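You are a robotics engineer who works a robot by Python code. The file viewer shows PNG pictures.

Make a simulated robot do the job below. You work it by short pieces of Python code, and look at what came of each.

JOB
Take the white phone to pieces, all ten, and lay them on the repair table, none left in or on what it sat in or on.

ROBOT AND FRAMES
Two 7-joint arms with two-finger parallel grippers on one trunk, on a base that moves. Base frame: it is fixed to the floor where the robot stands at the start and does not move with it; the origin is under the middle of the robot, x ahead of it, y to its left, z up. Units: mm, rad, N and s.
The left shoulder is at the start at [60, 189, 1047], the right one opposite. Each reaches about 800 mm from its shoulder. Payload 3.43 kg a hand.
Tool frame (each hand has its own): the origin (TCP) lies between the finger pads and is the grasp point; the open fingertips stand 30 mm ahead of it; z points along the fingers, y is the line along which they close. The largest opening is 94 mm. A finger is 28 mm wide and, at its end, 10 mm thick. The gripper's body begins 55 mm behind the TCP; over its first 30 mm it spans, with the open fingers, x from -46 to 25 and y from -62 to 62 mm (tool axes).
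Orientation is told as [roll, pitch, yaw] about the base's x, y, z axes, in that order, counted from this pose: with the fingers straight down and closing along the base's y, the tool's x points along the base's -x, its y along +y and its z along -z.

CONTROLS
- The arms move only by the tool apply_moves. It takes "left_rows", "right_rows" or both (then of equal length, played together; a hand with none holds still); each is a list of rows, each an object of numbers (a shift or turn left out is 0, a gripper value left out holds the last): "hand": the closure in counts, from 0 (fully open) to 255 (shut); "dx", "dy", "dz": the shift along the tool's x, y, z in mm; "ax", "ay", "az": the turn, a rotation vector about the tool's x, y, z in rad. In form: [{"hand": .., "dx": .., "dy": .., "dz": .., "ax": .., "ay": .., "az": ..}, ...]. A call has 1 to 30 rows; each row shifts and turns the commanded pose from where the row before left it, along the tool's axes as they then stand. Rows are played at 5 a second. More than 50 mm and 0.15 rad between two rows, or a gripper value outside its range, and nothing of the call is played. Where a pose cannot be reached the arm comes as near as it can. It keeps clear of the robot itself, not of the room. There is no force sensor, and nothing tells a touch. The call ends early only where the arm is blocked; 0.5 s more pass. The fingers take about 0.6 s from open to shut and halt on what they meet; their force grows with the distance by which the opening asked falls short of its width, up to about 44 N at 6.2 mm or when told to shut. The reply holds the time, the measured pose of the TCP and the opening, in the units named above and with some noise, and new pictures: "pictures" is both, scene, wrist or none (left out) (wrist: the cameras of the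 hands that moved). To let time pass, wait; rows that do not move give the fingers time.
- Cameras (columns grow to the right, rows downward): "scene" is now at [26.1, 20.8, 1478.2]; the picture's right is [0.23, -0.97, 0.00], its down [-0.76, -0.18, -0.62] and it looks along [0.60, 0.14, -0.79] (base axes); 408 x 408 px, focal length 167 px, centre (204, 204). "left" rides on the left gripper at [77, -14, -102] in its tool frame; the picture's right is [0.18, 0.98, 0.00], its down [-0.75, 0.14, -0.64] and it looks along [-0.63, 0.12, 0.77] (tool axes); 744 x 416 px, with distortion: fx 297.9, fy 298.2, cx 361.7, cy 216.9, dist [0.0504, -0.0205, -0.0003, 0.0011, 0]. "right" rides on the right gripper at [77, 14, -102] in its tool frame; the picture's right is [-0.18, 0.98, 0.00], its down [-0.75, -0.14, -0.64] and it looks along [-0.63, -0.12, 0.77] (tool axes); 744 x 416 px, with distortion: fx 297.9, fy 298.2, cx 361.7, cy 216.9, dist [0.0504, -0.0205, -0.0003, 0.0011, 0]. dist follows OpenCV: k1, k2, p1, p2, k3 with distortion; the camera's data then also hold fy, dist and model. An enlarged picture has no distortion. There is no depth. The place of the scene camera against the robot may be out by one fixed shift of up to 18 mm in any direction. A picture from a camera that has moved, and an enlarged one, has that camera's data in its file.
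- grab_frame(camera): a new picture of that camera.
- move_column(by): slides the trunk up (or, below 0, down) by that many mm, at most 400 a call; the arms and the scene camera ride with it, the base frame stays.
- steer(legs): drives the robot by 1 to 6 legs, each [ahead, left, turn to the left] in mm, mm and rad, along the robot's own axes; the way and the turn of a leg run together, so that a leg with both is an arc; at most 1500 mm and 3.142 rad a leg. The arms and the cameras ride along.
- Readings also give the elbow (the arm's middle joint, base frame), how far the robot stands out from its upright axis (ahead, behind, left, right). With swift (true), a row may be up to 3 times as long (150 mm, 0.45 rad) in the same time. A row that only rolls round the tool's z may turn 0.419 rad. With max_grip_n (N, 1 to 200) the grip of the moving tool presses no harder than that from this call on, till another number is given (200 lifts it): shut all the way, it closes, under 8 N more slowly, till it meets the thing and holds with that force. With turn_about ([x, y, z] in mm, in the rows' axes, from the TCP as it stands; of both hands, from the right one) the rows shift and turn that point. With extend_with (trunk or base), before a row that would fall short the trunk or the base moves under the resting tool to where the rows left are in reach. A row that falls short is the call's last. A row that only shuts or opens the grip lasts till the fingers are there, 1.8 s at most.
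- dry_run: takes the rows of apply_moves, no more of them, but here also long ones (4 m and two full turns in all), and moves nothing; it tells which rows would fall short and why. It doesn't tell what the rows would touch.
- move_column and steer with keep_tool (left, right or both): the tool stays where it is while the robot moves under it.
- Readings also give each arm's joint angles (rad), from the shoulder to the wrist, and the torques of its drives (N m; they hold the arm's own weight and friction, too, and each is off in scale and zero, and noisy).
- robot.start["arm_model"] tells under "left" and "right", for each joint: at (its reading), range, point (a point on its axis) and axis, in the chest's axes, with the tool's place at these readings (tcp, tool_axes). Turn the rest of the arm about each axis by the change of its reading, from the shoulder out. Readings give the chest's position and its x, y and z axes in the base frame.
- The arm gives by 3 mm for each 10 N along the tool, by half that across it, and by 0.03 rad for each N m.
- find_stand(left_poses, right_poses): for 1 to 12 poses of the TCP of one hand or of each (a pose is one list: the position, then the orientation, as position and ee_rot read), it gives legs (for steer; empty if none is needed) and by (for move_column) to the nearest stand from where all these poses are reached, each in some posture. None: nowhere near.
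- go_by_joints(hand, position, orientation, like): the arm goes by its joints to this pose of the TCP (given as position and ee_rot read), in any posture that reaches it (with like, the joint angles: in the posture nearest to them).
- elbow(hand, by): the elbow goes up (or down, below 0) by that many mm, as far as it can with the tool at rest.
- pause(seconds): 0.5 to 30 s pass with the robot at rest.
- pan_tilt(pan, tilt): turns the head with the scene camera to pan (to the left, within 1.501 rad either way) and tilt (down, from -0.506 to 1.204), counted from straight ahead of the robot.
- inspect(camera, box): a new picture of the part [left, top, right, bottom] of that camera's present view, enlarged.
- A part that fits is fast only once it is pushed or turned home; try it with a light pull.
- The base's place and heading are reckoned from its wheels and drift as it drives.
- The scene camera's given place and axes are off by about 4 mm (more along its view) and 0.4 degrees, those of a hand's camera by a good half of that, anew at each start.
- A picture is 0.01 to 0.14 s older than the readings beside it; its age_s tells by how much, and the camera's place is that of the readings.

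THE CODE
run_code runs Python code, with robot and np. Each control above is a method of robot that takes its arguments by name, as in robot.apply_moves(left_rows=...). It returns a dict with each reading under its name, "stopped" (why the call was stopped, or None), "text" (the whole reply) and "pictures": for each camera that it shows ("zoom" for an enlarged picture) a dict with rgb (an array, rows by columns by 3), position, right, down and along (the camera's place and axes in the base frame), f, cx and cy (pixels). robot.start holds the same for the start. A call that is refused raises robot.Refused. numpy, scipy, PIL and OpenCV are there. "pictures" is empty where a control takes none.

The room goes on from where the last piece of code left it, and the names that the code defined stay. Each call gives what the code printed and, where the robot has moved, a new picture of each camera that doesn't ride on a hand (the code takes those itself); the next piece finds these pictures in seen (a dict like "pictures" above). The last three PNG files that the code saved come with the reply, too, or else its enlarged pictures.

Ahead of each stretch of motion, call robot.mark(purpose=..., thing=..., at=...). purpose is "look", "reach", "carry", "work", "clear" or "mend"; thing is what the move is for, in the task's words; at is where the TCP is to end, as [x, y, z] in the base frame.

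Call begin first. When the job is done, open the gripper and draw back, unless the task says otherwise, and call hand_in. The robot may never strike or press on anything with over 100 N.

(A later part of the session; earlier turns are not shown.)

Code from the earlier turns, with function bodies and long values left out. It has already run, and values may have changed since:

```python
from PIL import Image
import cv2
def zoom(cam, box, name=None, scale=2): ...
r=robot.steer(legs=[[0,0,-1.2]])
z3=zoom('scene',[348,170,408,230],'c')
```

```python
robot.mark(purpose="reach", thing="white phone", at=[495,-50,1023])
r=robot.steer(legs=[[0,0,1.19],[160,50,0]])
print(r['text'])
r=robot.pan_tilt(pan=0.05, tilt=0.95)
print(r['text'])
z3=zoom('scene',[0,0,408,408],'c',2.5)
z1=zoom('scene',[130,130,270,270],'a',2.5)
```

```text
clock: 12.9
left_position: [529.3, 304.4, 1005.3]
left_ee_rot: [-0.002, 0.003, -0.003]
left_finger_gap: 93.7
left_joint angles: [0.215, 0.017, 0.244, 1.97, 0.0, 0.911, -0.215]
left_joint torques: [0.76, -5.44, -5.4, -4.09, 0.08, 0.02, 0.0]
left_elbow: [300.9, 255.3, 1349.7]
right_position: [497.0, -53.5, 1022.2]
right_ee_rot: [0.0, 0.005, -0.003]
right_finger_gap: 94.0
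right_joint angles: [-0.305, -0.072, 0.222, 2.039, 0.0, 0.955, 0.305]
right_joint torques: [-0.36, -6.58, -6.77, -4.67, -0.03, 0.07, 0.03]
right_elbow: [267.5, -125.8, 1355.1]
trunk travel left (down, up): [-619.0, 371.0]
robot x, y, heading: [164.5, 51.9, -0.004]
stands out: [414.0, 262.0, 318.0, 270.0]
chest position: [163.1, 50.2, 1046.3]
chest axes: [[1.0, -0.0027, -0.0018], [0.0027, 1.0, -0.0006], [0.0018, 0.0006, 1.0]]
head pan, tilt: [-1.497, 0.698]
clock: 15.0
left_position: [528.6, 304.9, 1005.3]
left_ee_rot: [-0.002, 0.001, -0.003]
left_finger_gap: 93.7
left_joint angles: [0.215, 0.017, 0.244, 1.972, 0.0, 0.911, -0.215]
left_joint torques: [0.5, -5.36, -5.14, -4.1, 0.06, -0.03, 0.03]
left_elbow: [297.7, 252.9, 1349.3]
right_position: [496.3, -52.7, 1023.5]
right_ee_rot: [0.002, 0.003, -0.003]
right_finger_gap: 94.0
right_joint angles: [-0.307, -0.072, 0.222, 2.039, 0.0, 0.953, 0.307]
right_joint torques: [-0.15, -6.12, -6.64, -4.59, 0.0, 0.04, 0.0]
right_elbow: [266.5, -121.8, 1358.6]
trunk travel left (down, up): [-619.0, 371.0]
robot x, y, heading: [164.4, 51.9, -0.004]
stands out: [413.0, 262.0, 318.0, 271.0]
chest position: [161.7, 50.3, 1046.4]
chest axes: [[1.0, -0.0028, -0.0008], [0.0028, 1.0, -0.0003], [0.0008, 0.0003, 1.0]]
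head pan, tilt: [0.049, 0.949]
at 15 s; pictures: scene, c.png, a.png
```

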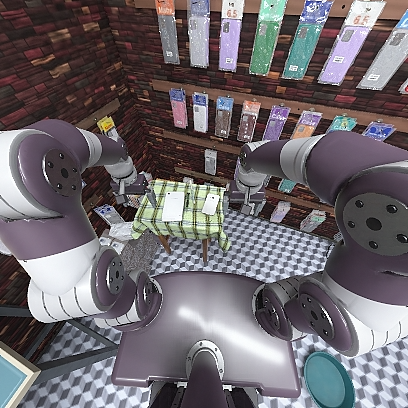

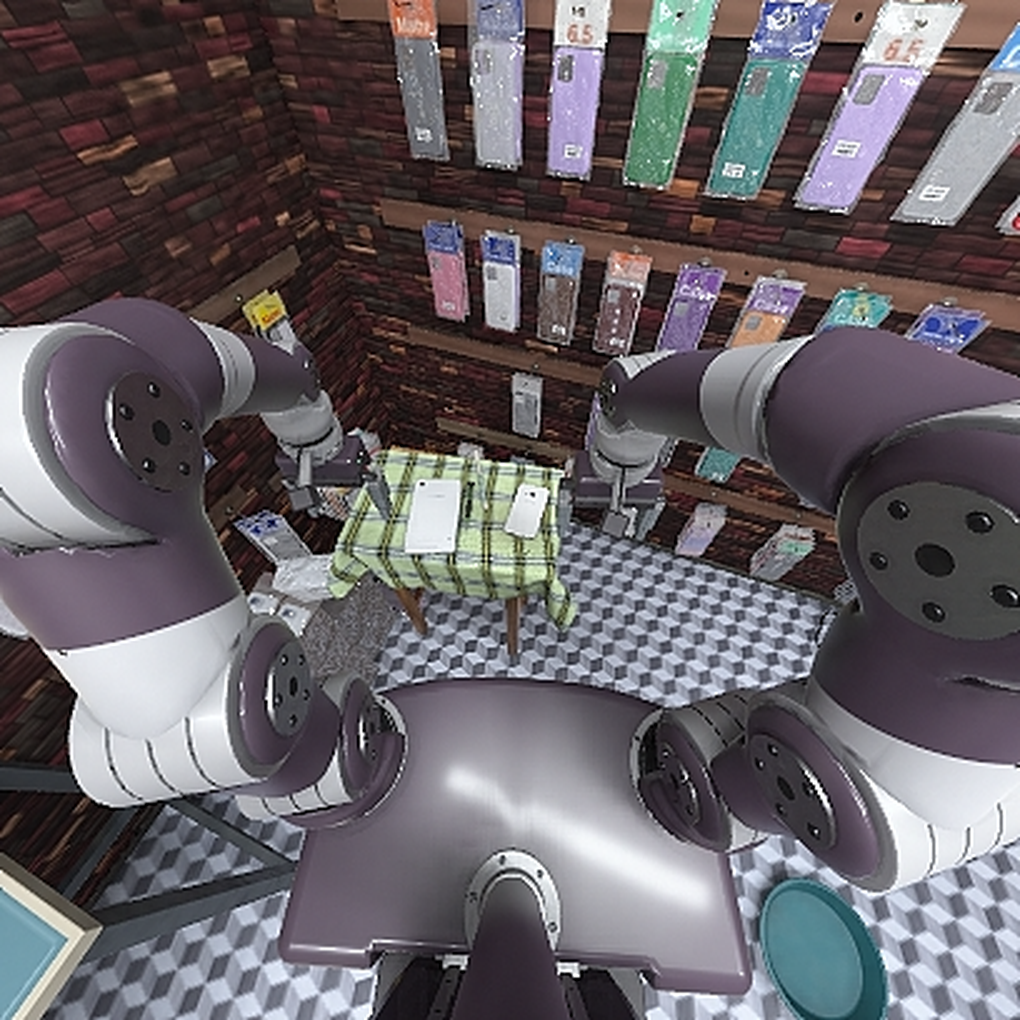

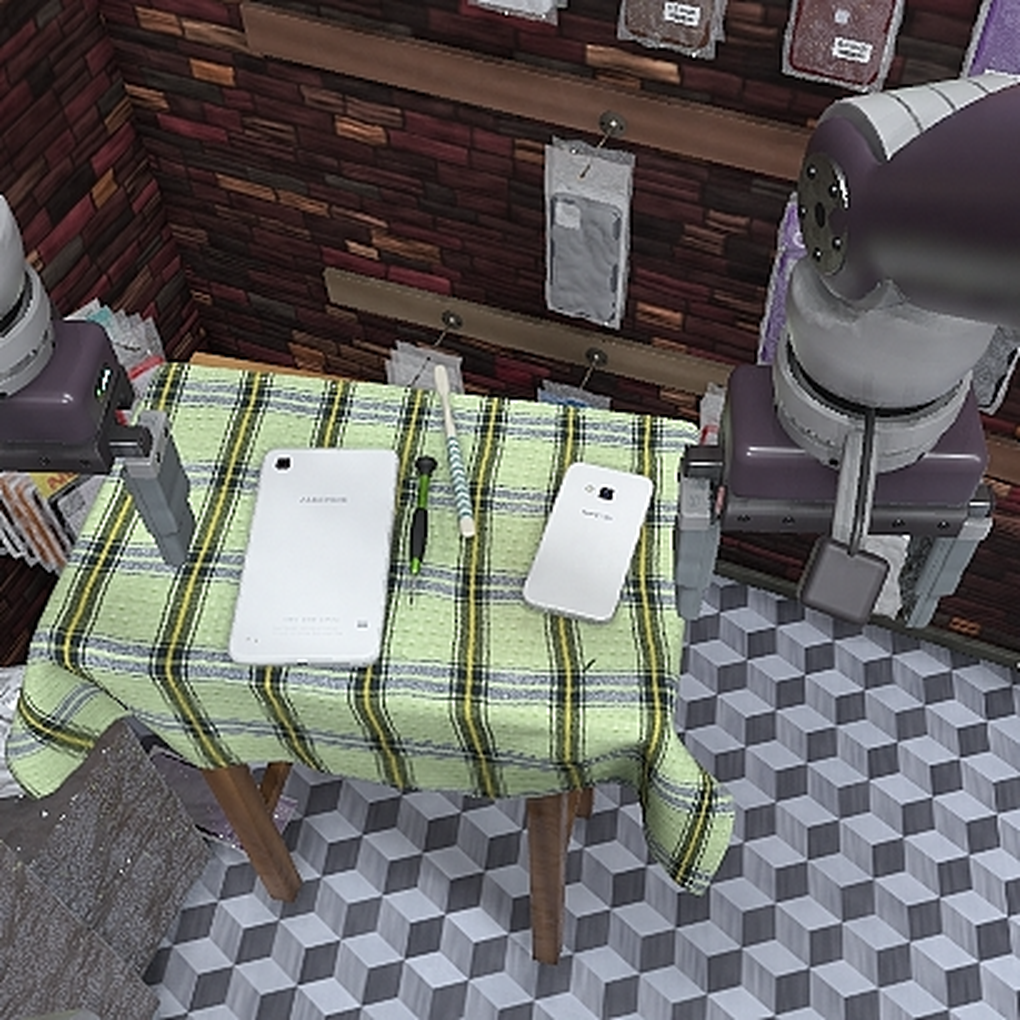

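```python
import pickle, os
PICS={}
def zoom(cam, box, name=None, scale=2, key=None):
    r=robot.inspect(camera=cam, box=[int(b) for b in box])
    z=r['pictures']['zoom']
    if name:
        im=Image.fromarray(z['rgb'])
        if scale!=1: im=im.resize((int(im.width*scale),int(im.height*scale)),Image.LANCZOS)
        im.save(name+'.png')
    if key: PICS[key]=z
    return z
def grab(cam,name=None,scale=1.5,key=None):
    r=robot.grab_frame(camera=cam); p=r['pictures'][cam]
    if name:
        im=Image.fromarray(p['rgb'])
        if scale!=1: im=im.resize((int(im.width*scale),int(im.height*scale)),Image.LANCZOS)
        im.save(name+'.png')
    if key: PICS[key]=p
    return p
def info(p): return {k:(np.round(v,4).tolist() if isinstance(v,np.ndarray) else v) for k,v in p.items() if k!='rgb'}, p['rgb'].shape
z=zoom('scene',[190,182,232,224],'a',2.5,key='s_phone0'); print(info(z))
p=grab('right','b',key='r0'); print(info(p))
p=grab('left','c',key='l0'); print(info(p))
```

```text
({'position': [187.3, 54.2, 1474.1], 'right': [0.0462, -0.9989, 0.0003], 'down': [-0.813, -0.0378, -0.581], 'along': [0.5804, 0.0266, -0.8139], 'f': 1623.4, 'cx': 136.0, 'cy': 213.7, 'age_s': 0.025}, (408, 408, 3))
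({'position': [419.7, -38.8, 1124.3], 'right': [0.1879, 0.9822, -0.0002], 'down': [0.7555, -0.1443, 0.6389], 'along': [0.6275, -0.1202, -0.7692], 'f': 297.9, 'cx': 361.7, 'cy': 216.9, 'fy': 298.2, 'dist': [0.0504, -0.0205, -0.0003, 0.0011, 0.0], 'model': 'radial', 'age_s': 0.018}, (416, 744, 3))
({'position': [451.9, 290.2, 1107.5], 'right': [-0.1814, 0.9834, -0.0004], 'down': [0.7554, 0.1397, 0.6403], 'along': [0.6297, 0.1159, -0.7681], 'f': 297.9, 'cx': 361.7, 'cy': 216.9, 'fy': 298.2, 'dist': [0.0504, -0.0205, -0.0003, 0.0011, 0.0], 'model': 'radial', 'age_s': 0.04}, (416, 744, 3))
at 15 s; pictures: a.png, b.png, c.png
```

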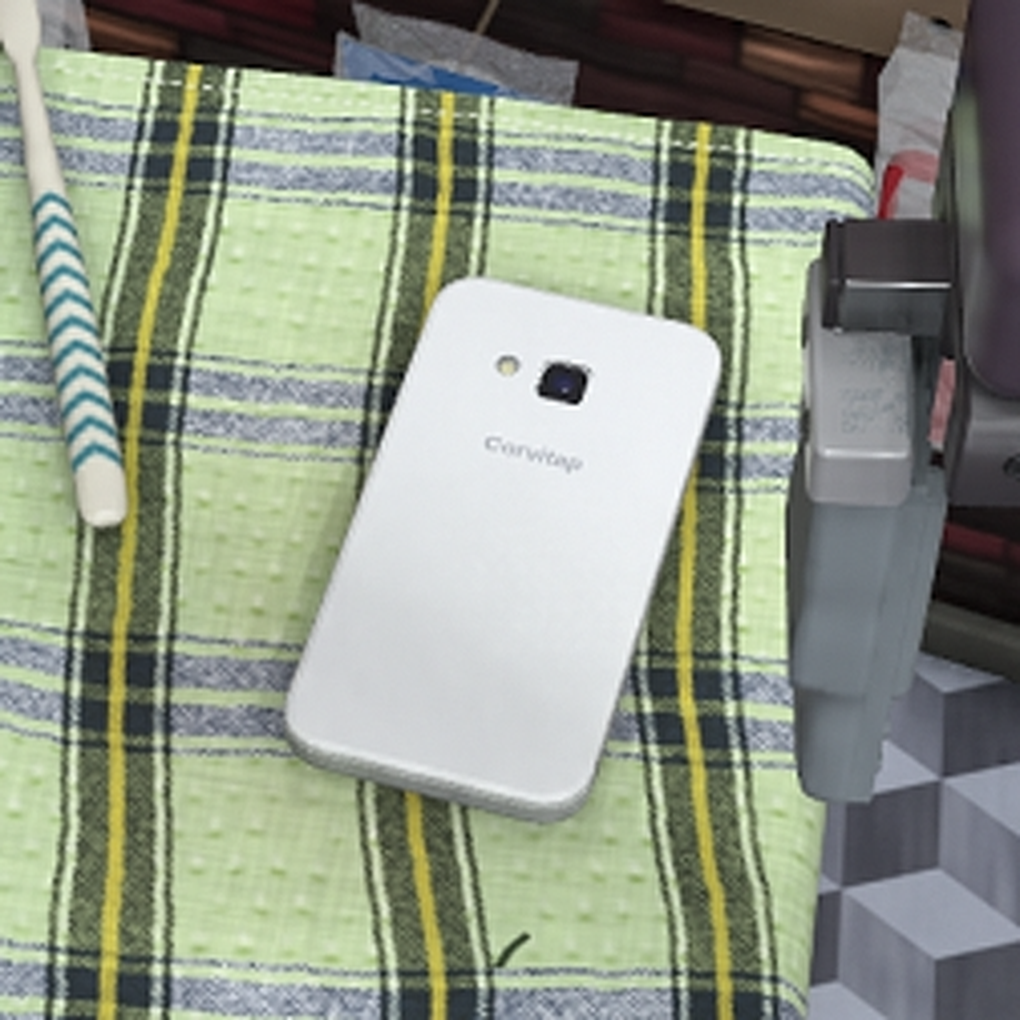

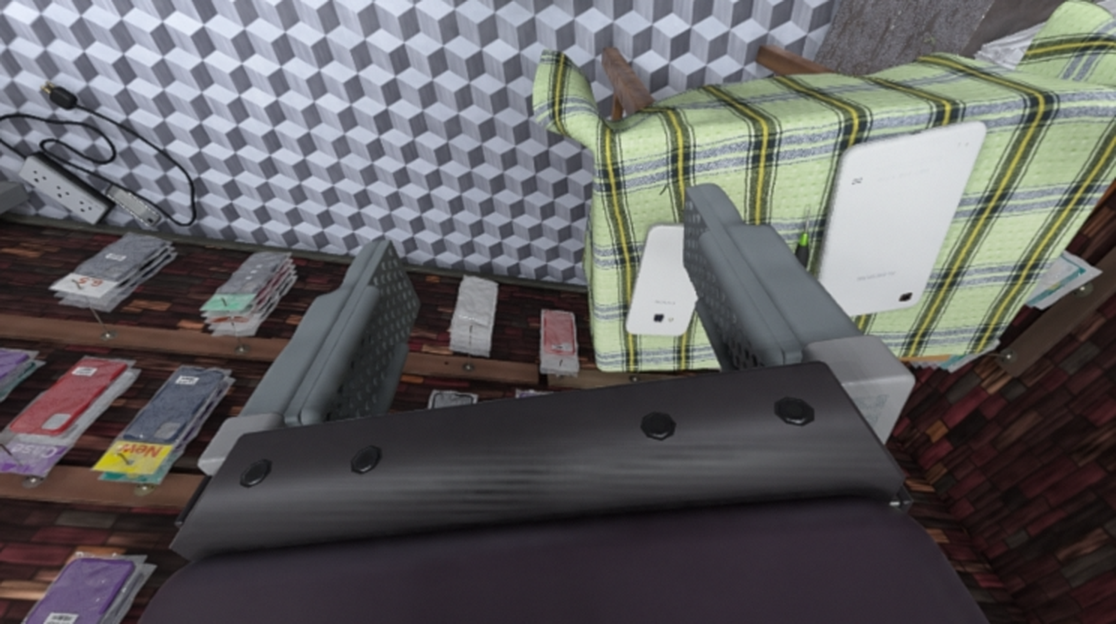

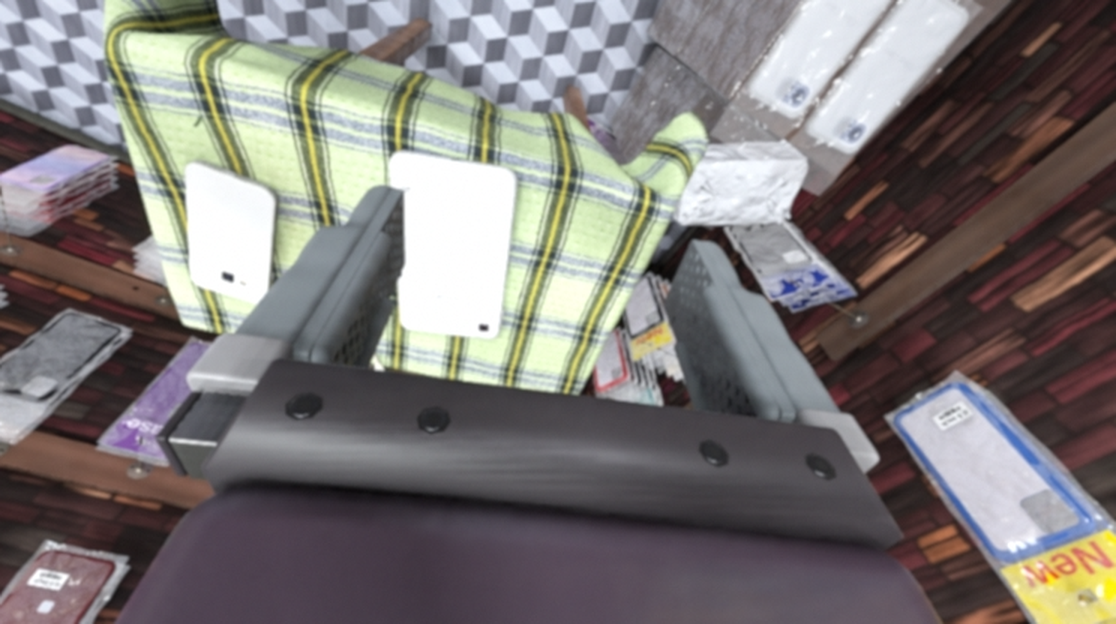

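```python
z=zoom('right',[380,135,520,235],'a',1.6,key='r_phone0'); print(info(z))
z=zoom('left',[80,95,240,215],'b',1.6,key='l_phone0'); print(info(z))
z=zoom('scene',[140,170,230,235],'c',3,key='s_table0'); print(info(z))
```

```text
({'position': [419.7, -38.8, 1124.3], 'right': [0.1879, 0.9822, -0.0002], 'down': [0.7555, -0.1443, 0.6389], 'along': [0.6275, -0.1202, -0.7692], 'f': 1246.9, 'cx': 7.1, 'cy': 341.0, 'age_s': 0.018}, (417, 744, 3))
({'position': [451.9, 290.2, 1107.5], 'right': [-0.1814, 0.9834, -0.0004], 'down': [0.7554, 0.1397, 0.6403], 'along': [0.6297, 0.1159, -0.7681], 'f': 1050.1, 'cx': 1068.0, 'cy': 423.1, 'age_s': 0.04}, (417, 744, 3))
({'position': [187.3, 54.2, 1474.1], 'right': [0.0462, -0.9989, 0.0003], 'down': [-0.813, -0.0378, -0.581], 'along': [0.5804, 0.0266, -0.8139], 'f': 757.6, 'cx': 290.1, 'cy': 210.8, 'age_s': 0.025}, (408, 408, 3))
at 15 s; pictures: a.png, b.png, c.png
```

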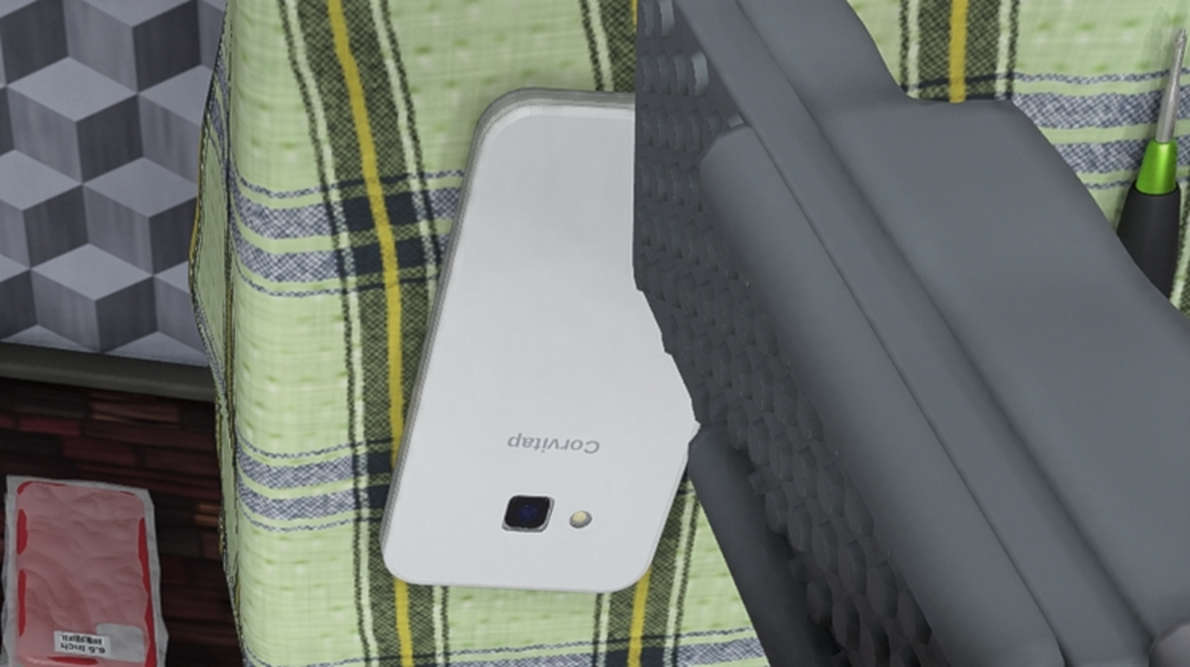

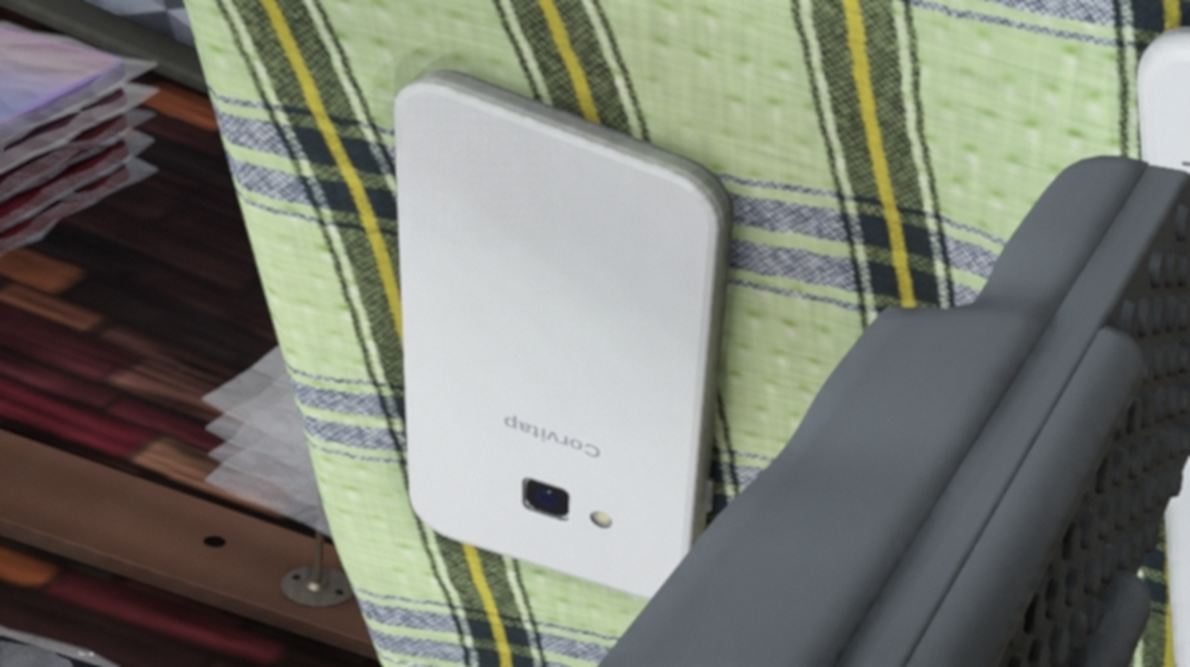

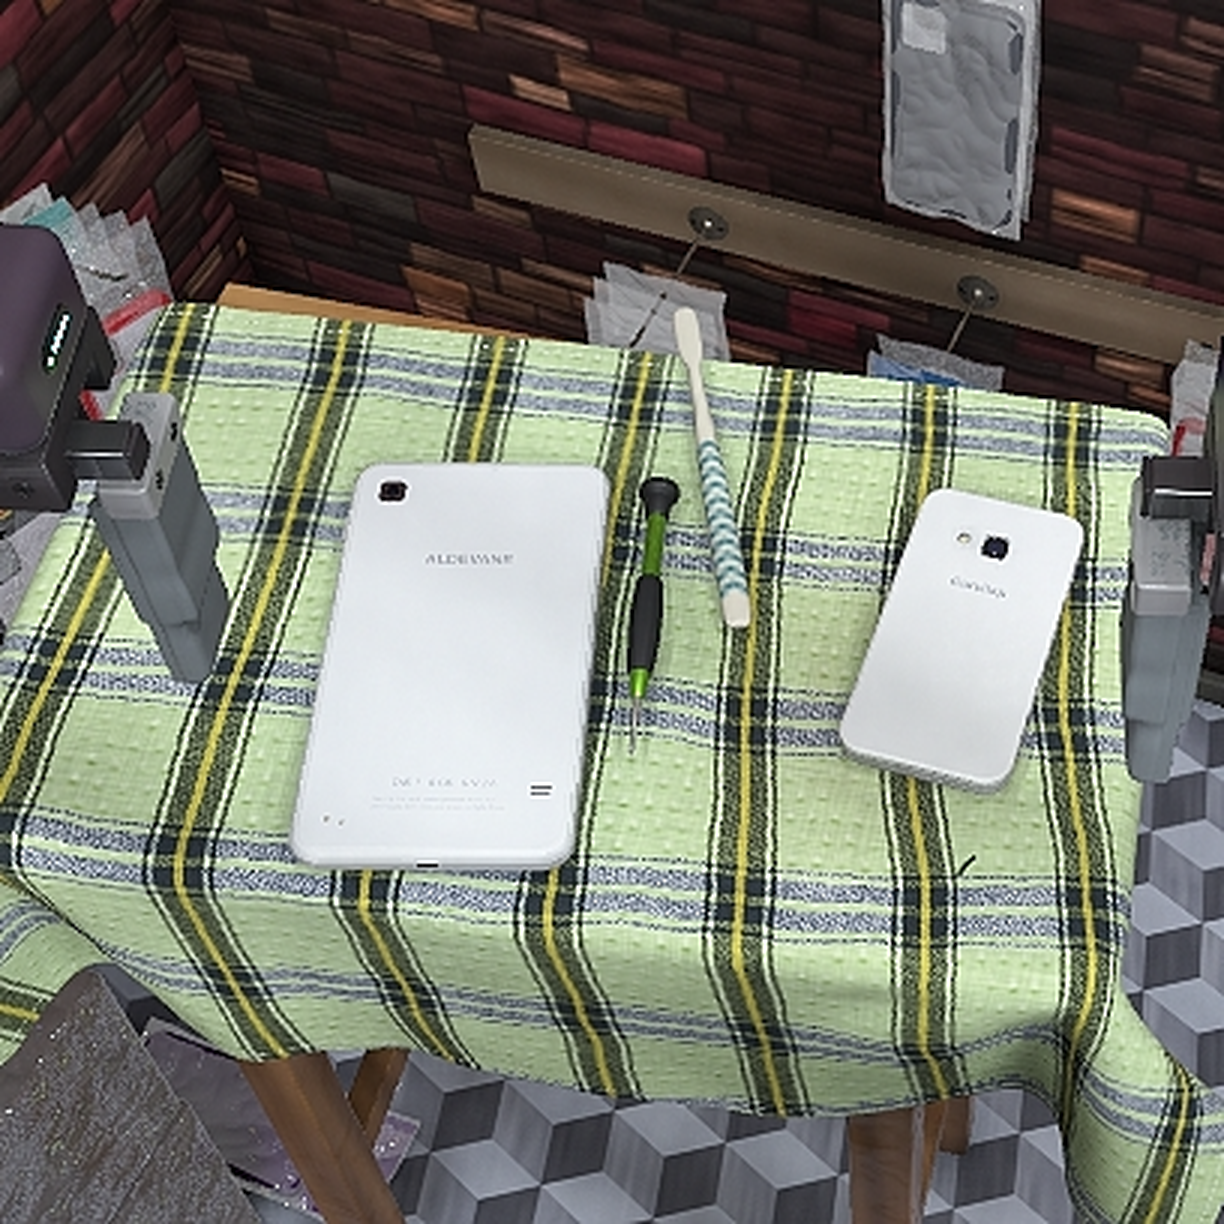

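```python
from scipy.spatial.transform import Rotation as Rot
def camR(p):
    R=np.array([p['right'],p['down'],p['along']]).T
    u,s,vt=np.linalg.svd(R); return u@vt
def ray(p,u,v):
    fx=p['f']; fy=p.get('fy',fx)
    if 'dist' in p and p['dist'] is not None:
        K=np.array([[fx,0,p['cx']],[0,fy,p['cy']],[0,0,1]])
        x,y=cv2.undistortPoints(np.array([[[u,v]]],float),K,np.array(p['dist']))[0,0]
    else: x,y=(u-p['cx'])/fx,(v-p['cy'])/fy
    d=camR(p)@np.array([x,y,1.]); return np.array(p['position'],float), d/np.linalg.norm(d)
def onz(p,u,v,z):
    o,d=ray(p,u,v); return o+d*(z-o[2])/d[2]
def tri(obs):
    A=np.zeros((3,3)); b=np.zeros(3); rs=[]
    for p,u,v in obs:
        o,d=ray(p,u,v); M=np.eye(3)-np.outer(d,d); A+=M; b+=M@o; rs.append((o,M))
    X=np.linalg.solve(A,b)
    return X,[round(float(np.linalg.norm(M@(X-o))),2) for o,M in rs]
def proj(p,X):
    X=np.asarray(X,float); c=(X-p['position'])@camR(p)
    x=c[...,0]/c[...,2]; y=c[...,1]/c[...,2]
    fx=p['f']; fy=p.get('fy',fx)
    if 'dist' in p and p['dist'] is not None:
        k1,k2,p1,p2,k3=p['dist']; r2=x*x+y*y; k=1+k1*r2+k2*r2*r2+k3*r2**3
        x,y=x*k+2*p1*x*y+p2*(r2+2*x*x), y*k+p1*(r2+2*y*y)+2*p2*x*y
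    return np.stack([x*fx+p['cx'],y*fy+p['cy']],-1)
np.set_printoptions(precision=2,suppress=True,linewidth=150)
R_,L_,S_=PICS['r_phone0'],PICS['l_phone0'],PICS['s_phone0']
print('flash',tri([(R_,580/1.6,519/1.6),(L_,601/1.6,519/1.6)]), tri([(R_,580/1.6,519/1.6),(L_,601/1.6,519/1.6),(S_,508/2.5,365/2.5)]))
print('cam',tri([(R_,528/1.6,513/1.6),(L_,545/1.6,498/1.6)]), tri([(R_,528/1.6,513/1.6),(L_,545/1.6,498/1.6),(S_,563/2.5,383/2.5)]))
print('logo',tri([(R_,553/1.6,443/1.6),(L_,552/1.6,437/1.6)]),tri([(R_,553/1.6,443/1.6),(L_,552/1.6,437/1.6),(S_,533/2.5,453/2.5)]))
def ortho(p,z,x0,x1,y0,y1,s=2,name=None,grid=50):
    # picture: up=+x, left=+y
    xs=np.arange(x1,x0,-1/s); ys=np.arange(y1,y0,-1/s)
    X,Y=np.meshgrid(xs,ys,indexing='ij')
    uv=proj(p,np.stack([X,Y,np.full_like(X,z)],-1)).astype(np.float32)
    im=cv2.remap(p['rgb'],uv[...,0]-0.5,uv[...,1]-0.5,cv2.INTER_CUBIC)
    im=np.ascontiguousarray(im)
    if grid:
        for x in np.arange(np.ceil(x0/grid)*grid,x1,grid):
            r=int(round((x1-x)*s)); cv2.line(im,(0,r),(im.shape[1],r),(255,0,0),1); cv2.putText(im,str(int(x)),(2,r-2),0,0.45,(255,0,0),1)
        for y in np.arange(np.ceil(y0/grid)*grid,y1,grid):
            c=int(round((y1-y)*s)); cv2.line(im,(c,0),(c,im.shape[0]),(255,0,0),1); cv2.putText(im,str(int(y)),(c+2,12),0,0.45,(255,0,0),1)
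    if name: Image.fromarray(im).save(name+'.png')
    return im
PICS['s_all0']=zoom('scene',[130,160,240,250])
ortho(PICS['s_all0'],735,520,900,-80,440,2.2,'a');
```

```text
flash (array([759.04,  42.84, 731.75]), [0.52, 0.52]) (array([761.26,  42.39, 732.17]), [2.56, 1.47, 3.99])
cam (array([754.34,  29.91, 732.04]), [0.52, 0.52]) (array([756.43,  29.53, 732.54]), [2.49, 1.43, 3.89])
logo (array([733.63,  36.53, 731.89]), [0.78, 0.78]) (array([735.69,  36.15, 732.59]), [2.88, 1.29, 4.15])
at 15 s; pictures: a.png
```

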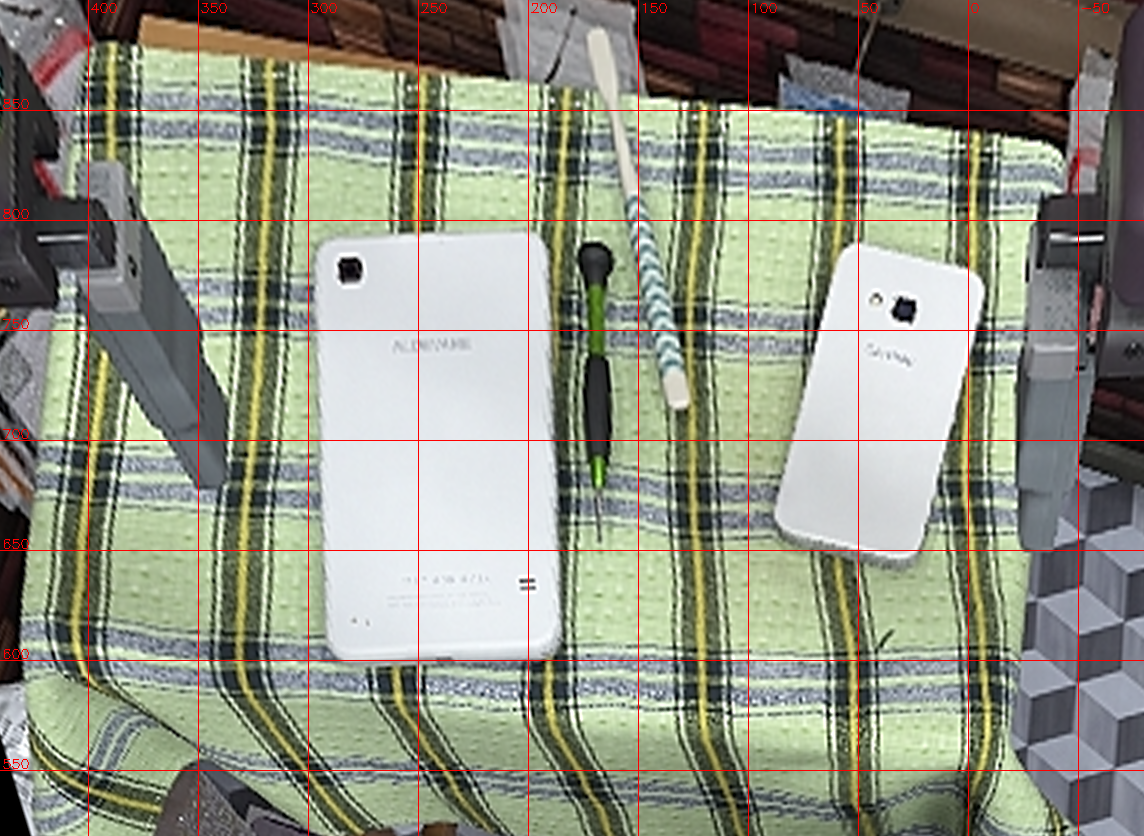

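```python
R0=np.diag([-1.,1,-1])
def RPY(r=0,p=0,y=0): return Rot.from_euler('xyz',[r,p,y]).as_matrix()@R0
def toRPY(R): return Rot.from_matrix(R@R0.T).as_euler('xyz')
LAST={}
def upd(r):
    for k,v in r.items():
        if k not in('pictures','text'): LAST[k]=v
def meas(h): return np.array(LAST[h+'_position'],float), RPY(*LAST[h+'_ee_rot'])
rr=robot.grab_frame(camera='right'); print(rr.keys())
upd(r)
CMD={h:meas(h) for h in('left','right')}
print(CMD)
def seg_rows(P,R,P1,R1,step=35,astep=0.12,n=None,ease=False):
    d=np.linalg.norm(P1-P); rv=Rot.from_matrix(R.T@R1).as_rotvec(); a=np.linalg.norm(rv)
    if n is None: n=max(1,int(np.ceil(max(d/step,a/astep)-1e-6)))
    out=[]
    for i in range(1,n+1):
        t=i/n
        out.append((P+(P1-P)*t, R@Rot.from_rotvec(rv*t).as_matrix()))
    return out
def poses_to_rows(P,R,poses,hands=None):
    rows=[]
    for i,(P1,R1) in enumerate(poses):
        d=R.T@(P1-P); a=Rot.from_matrix(R.T@R1).as_rotvec()
        row=dict(dx=float(d[0]),dy=float(d[1]),dz=float(d[2]),ax=float(a[0]),ay=float(a[1]),az=float(a[2]))
        if hands is not None and hands[i] is not None: row['hand']=float(hands[i])
        rows.append(row); P,R=P1,R1
    return rows
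def gap2c(g): return float(np.clip(255*(1-g/94.),0,255))
def plan(h,wps):
    # wps: list of dict(p=,R=,step=,astep=,n=,gap=)
    P,R=CMD[h]; poses=[]; hands=[]
    for w in wps:
        P1=np.array(w['p'],float) if 'p' in w else P+np.array(w.get('d',[0,0,0]),float)
        R1=w.get('R',R)
        s=seg_rows(P,R,P1,R1,w.get('step',35),w.get('astep',0.12),w.get('n'))
        poses+=s; hh=[None]*len(s)
        if 'gap' in w: hh[0]=gap2c(w['gap'])
        hands+=hh; P,R=P1,R1
    return poses,hands
def status(hs=('left','right')):
    for h in hs:
        P,R=meas(h); 
        print(h,'pos',P,'rpy',np.round(LAST[h+'_ee_rot'],3).tolist(),'gap',LAST[h+'_finger_gap'],'err',P-CMD[h][0],'rerr',np.round(Rot.from_matrix(R@CMD[h][1].T).as_rotvec(),3).tolist(),'tq',LAST[h+'_joint torques'])
def move(left=None,right=None,dry=False,quiet=False,**kw):
    pl={}
    for h,w in(('left',left),('right',right)):
        if w: pl[h]=plan(h,w)
    n=max(len(v[0]) for v in pl.values())
    args={}
    for h,(poses,hands) in pl.items():
        while len(poses)<n: poses.append(poses[-1]); hands.append(None)
        args[h+'_rows']=poses_to_rows(*CMD[h],poses,hands)
    if dry:
        r=robot.dry_run(**{k:v[:30] for k,v in args.items()}); print(r['text']); return r
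    for i in range(0,n,30):
        r=robot.apply_moves(**{k:v[i:i+30] for k,v in args.items()},**kw)
        upd(r)
        if r['stopped']:
            print('STOPPED',r['stopped']); print(r['text'])
            for h in pl: CMD[h]=meas(h)
            return r
        for h in pl: CMD[h]=pl[h][0][min(i+29,n-1)]
    if not quiet: status(list(pl)); print('clock',LAST['clock'])
    return r
YAW=-0.23
robot.mark(purpose="reach", thing="white phone's back cover", at=[620,35,850])
r=move(right=[dict(p=[620,35,850],R=RPY(0,0,YAW))])
print(r['text'])
p=grab('right','a',key='r1')
```

```text
dict_keys(['stopped', 'text', 'taken', 'pictures'])
{'left': (array([ 528.6,  304.9, 1005.3]), array([[-1.,  0., -0.],
       [ 0.,  1., -0.],
       [ 0., -0., -1.]])), 'right': (array([ 496.3,  -52.7, 1023.5]), array([[-1.,  0., -0.],
       [ 0.,  1.,  0.],
       [ 0.,  0., -1.]]))}
right pos [620.1  34.4 848.9] rpy [-0.003, 0.003, -0.229] gap 94.0 err [ 0.1 -0.6 -1.1] rerr [-0.002, 0.004, 0.001] tq [0.16, -13.49, -8.67, -3.54, 0.06, -0.06, -0.04]
clock 16.9
clock: 16.9
left_position: [528.2, 305.0, 1005.4]
left_ee_rot: [-0.002, 0.001, -0.003]
left_finger_gap: 93.7
left_joint angles: [0.216, 0.014, 0.244, 1.974, 0.0, 0.909, -0.216]
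left_joint torques: [0.41, -5.05, -5.46, -4.63, 0.02, 0.03, 0.07]
left_elbow: [299.9, 257.7, 1351.8]
right_position: [620.1, 34.4, 848.9]
right_ee_rot: [-0.003, 0.003, -0.229]
right_finger_gap: 94.0
right_joint angles: [-0.414, 0.606, 0.325, 1.541, 0.0, 0.674, 0.641]
right_joint torques: [0.16, -13.49, -8.67, -3.54, 0.06, -0.06, -0.04]
right_elbow: [439.3, -43.9, 1243.4]
right joints allow a turn about the tool's z of: [2.269, -3.665]
trunk travel left (down, up): [-619.0, 371.0]
robot x, y, heading: [164.4, 51.9, -0.004]
stands out: [511.0, 262.0, 318.0, 275.0]
chest position: [162.0, 50.5, 1046.4]
chest axes: [[1.0, -0.0028, -0.0011], [0.0028, 1.0, -0.0005], [0.0011, 0.0005, 1.0]]
head pan, tilt: [0.049, 0.949]
at 17 s; pictures: scene, a.png
```

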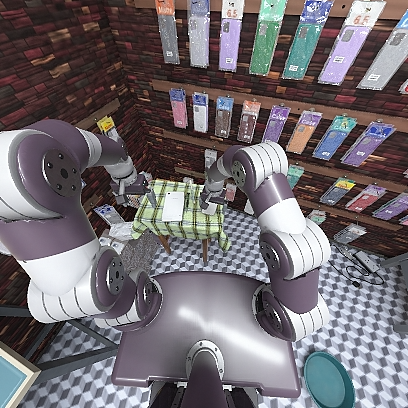

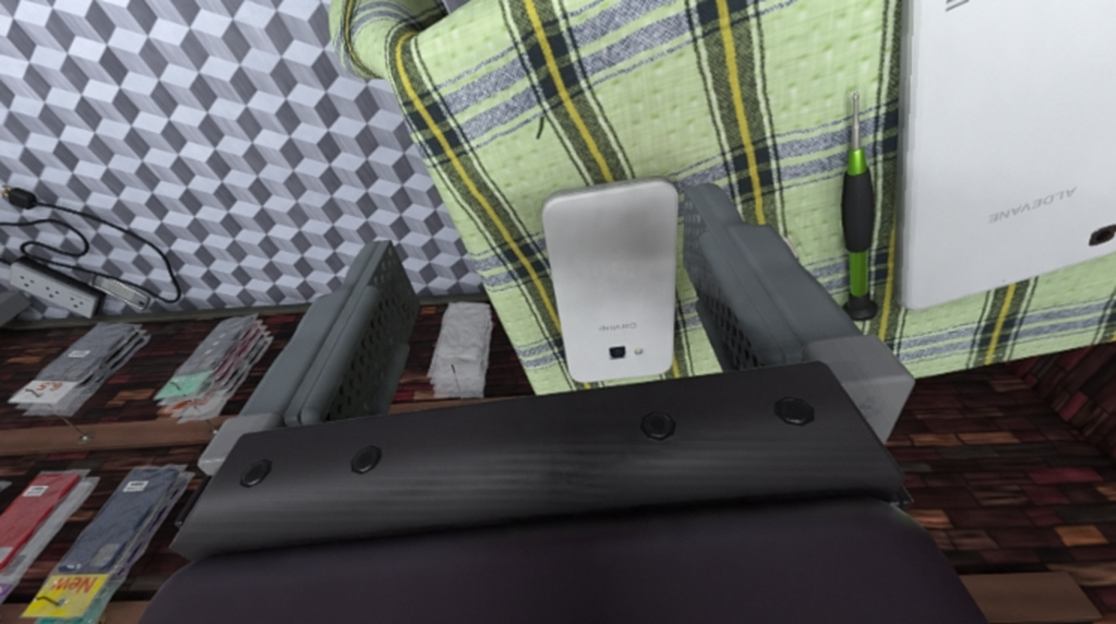

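```python
z=zoom('right',[345,100,470,170],'a',1.8,key='r1_near'); print(info(z))
z=zoom('right',[340,110,480,260],'b',1.8,key='r1_all'); print(info(z))
z=zoom('left',[110,100,210,205],'c',1.8,key='l1'); print(info(z))
```

```text
({'position': [547.5, 65.7, 949.7], 'right': [0.4022, 0.9156, -0.0034], 'down': [0.7042, -0.307, 0.6402], 'along': [0.5851, -0.2599, -0.7682], 'f': 1786.2, 'cx': 100.1, 'cy': 695.0, 'age_s': 0.025}, (417, 744, 3))
({'position': [547.5, 65.7, 949.7], 'right': [0.4022, 0.9156, -0.0034], 'down': [0.7042, -0.307, 0.6402], 'along': [0.5851, -0.2599, -0.7682], 'f': 833.2, 'cx': 238.3, 'cy': 296.5, 'age_s': 0.025}, (417, 744, 3))
({'position': [451.5, 290.3, 1107.6], 'right': [-0.1815, 0.9834, -0.0006], 'down': [0.755, 0.1398, 0.6406], 'along': [0.6301, 0.1159, -0.7678], 'f': 1201.5, 'cx': 1169.7, 'cy': 463.4, 'age_s': 0.014}, (417, 744, 3))
at 17 s; pictures: a.png, b.png, c.png
```

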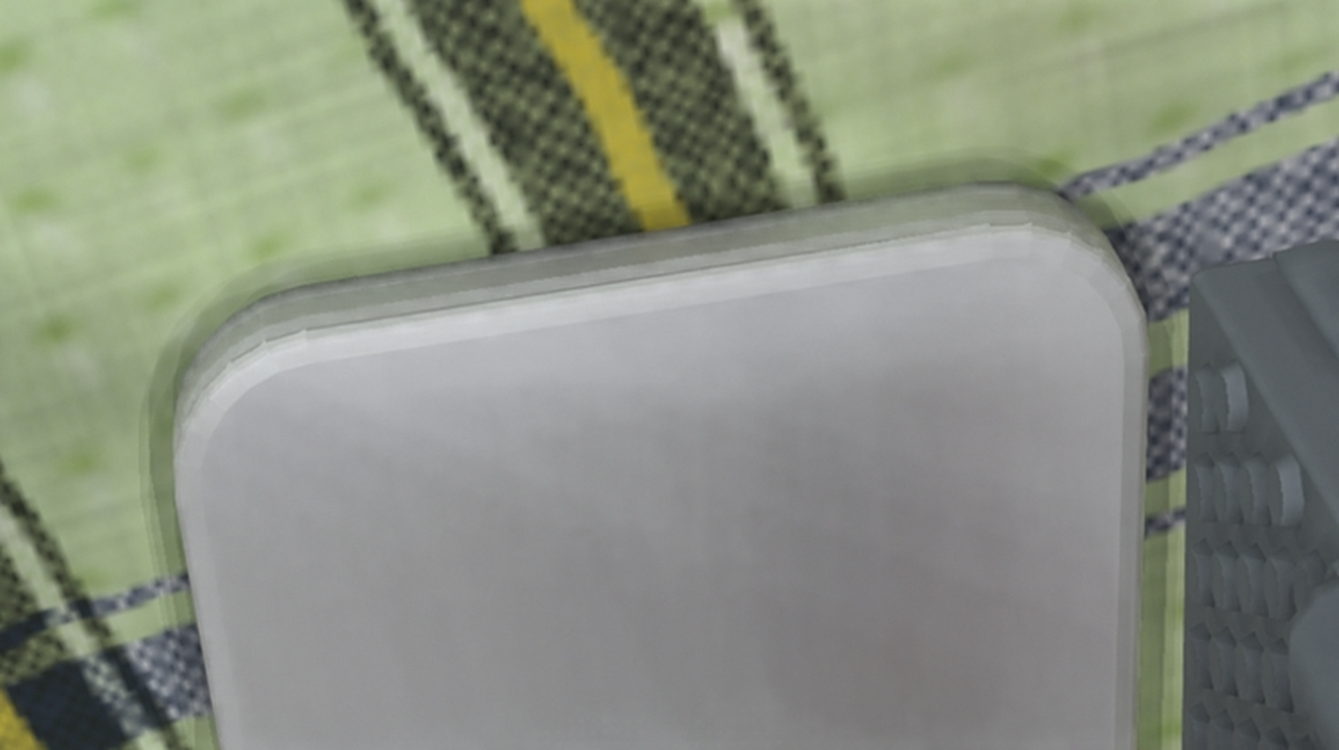

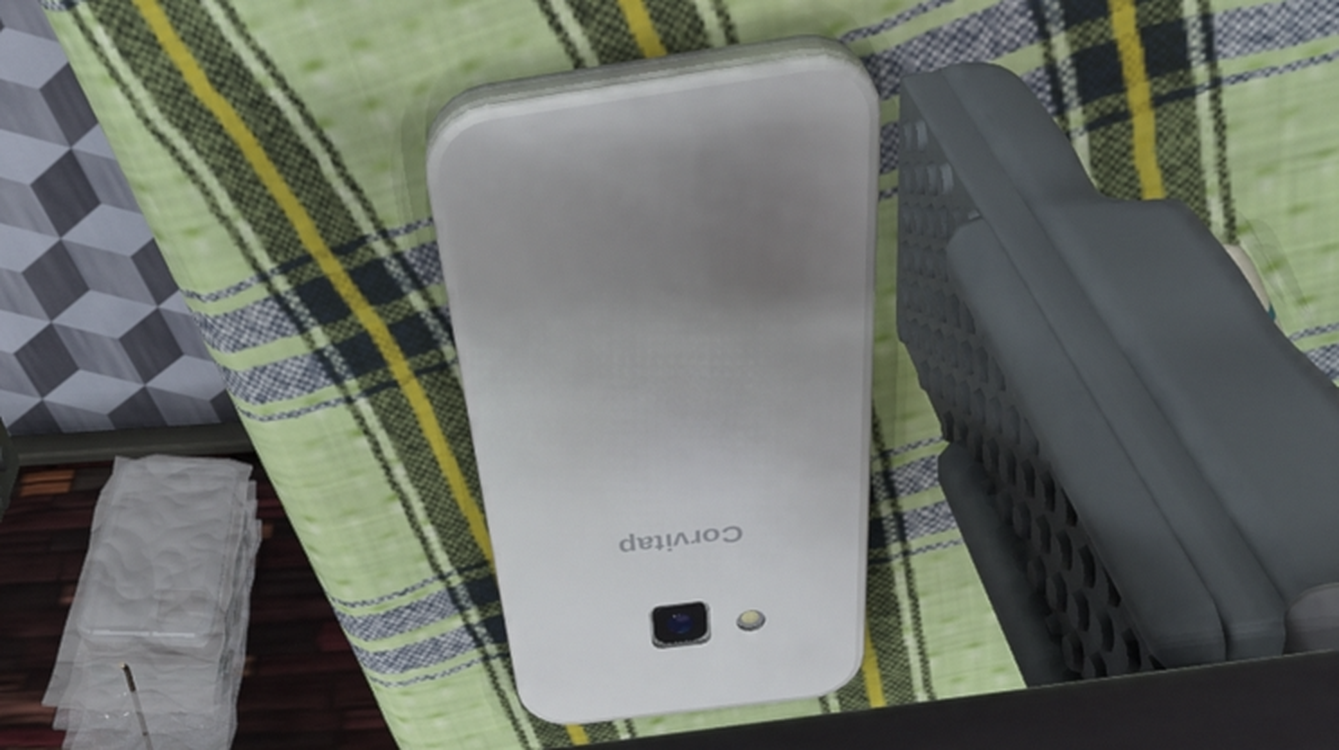

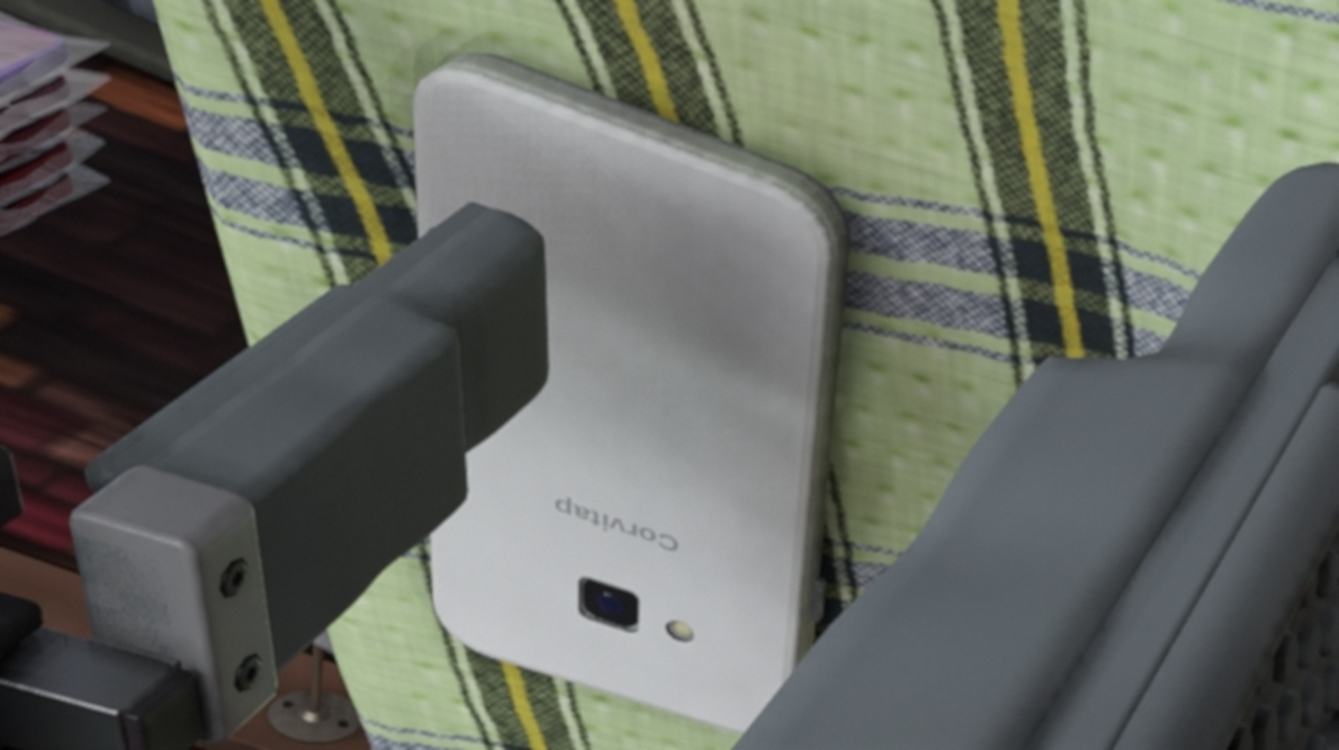

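```python
def crop(p,box,name,scale=4,lo=None,hi=None,grid=0):
    a=p['rgb'] if isinstance(p,dict) else p
    l,t,r_,b=box
    a=a[t:b,l:r_].astype(float)
    if lo is None: lo,hi=np.percentile(a,[0.5,99.5])
    a=np.clip((a-lo)/(hi-lo),0,1)*255
    im=cv2.resize(a.astype(np.uint8),None,fx=scale,fy=scale,interpolation=cv2.INTER_CUBIC)
    if grid:
        for u in range((l//grid+1)*grid,r_,grid):
            cv2.line(im,(int((u-l)*scale),0),(int((u-l)*scale),8),(255,0,0),1); cv2.putText(im,str(u),(int((u-l)*scale)+2,18),0,0.4,(255,0,0),1)
        for v in range((t//grid+1)*grid,b,grid):
            cv2.line(im,(0,int((v-t)*scale)),(8,int((v-t)*scale)),(255,0,0),1); cv2.putText(im,str(v),(10,int((v-t)*scale)+4),0,0.4,(255,0,0),1)
    Image.fromarray(im).save(name+'.png')
crop(PICS['r1_near'],[80,110,380,260],'a',4.5,70,200,grid=20)
crop(PICS['r1_near'],[400,70,680,220],'b',4.5,70,200,grid=20)
crop(PICS['l1'],[330,60,490,400],'c',3.5,50,210,grid=20)
A=PICS['r1_all']
print('flash',tri([(R_,580/1.6,519/1.6),(A,751/1.8,620/1.8)]),tri([(PICS['l1'],680/1.8,630/1.8),(A,751/1.8,620/1.8)]))
print('logo',tri([(R_,553/1.6,443/1.6),(A,681/1.8,540/1.8)]),tri([(PICS['l1'],617/1.8,523/1.8),(A,681/1.8,540/1.8)]))
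```

```text
flash (array([755.08,  42.02, 735.91]), [0.25, 0.25]) (array([761.09,  41.43, 729.96]), [0.08, 0.08])
logo (array([729.77,  35.77, 736.11]), [0.4, 0.4]) (array([735.64,  34.91, 729.82]), [0.04, 0.04])
at 17 s; pictures: a.png, b.png, c.png
```

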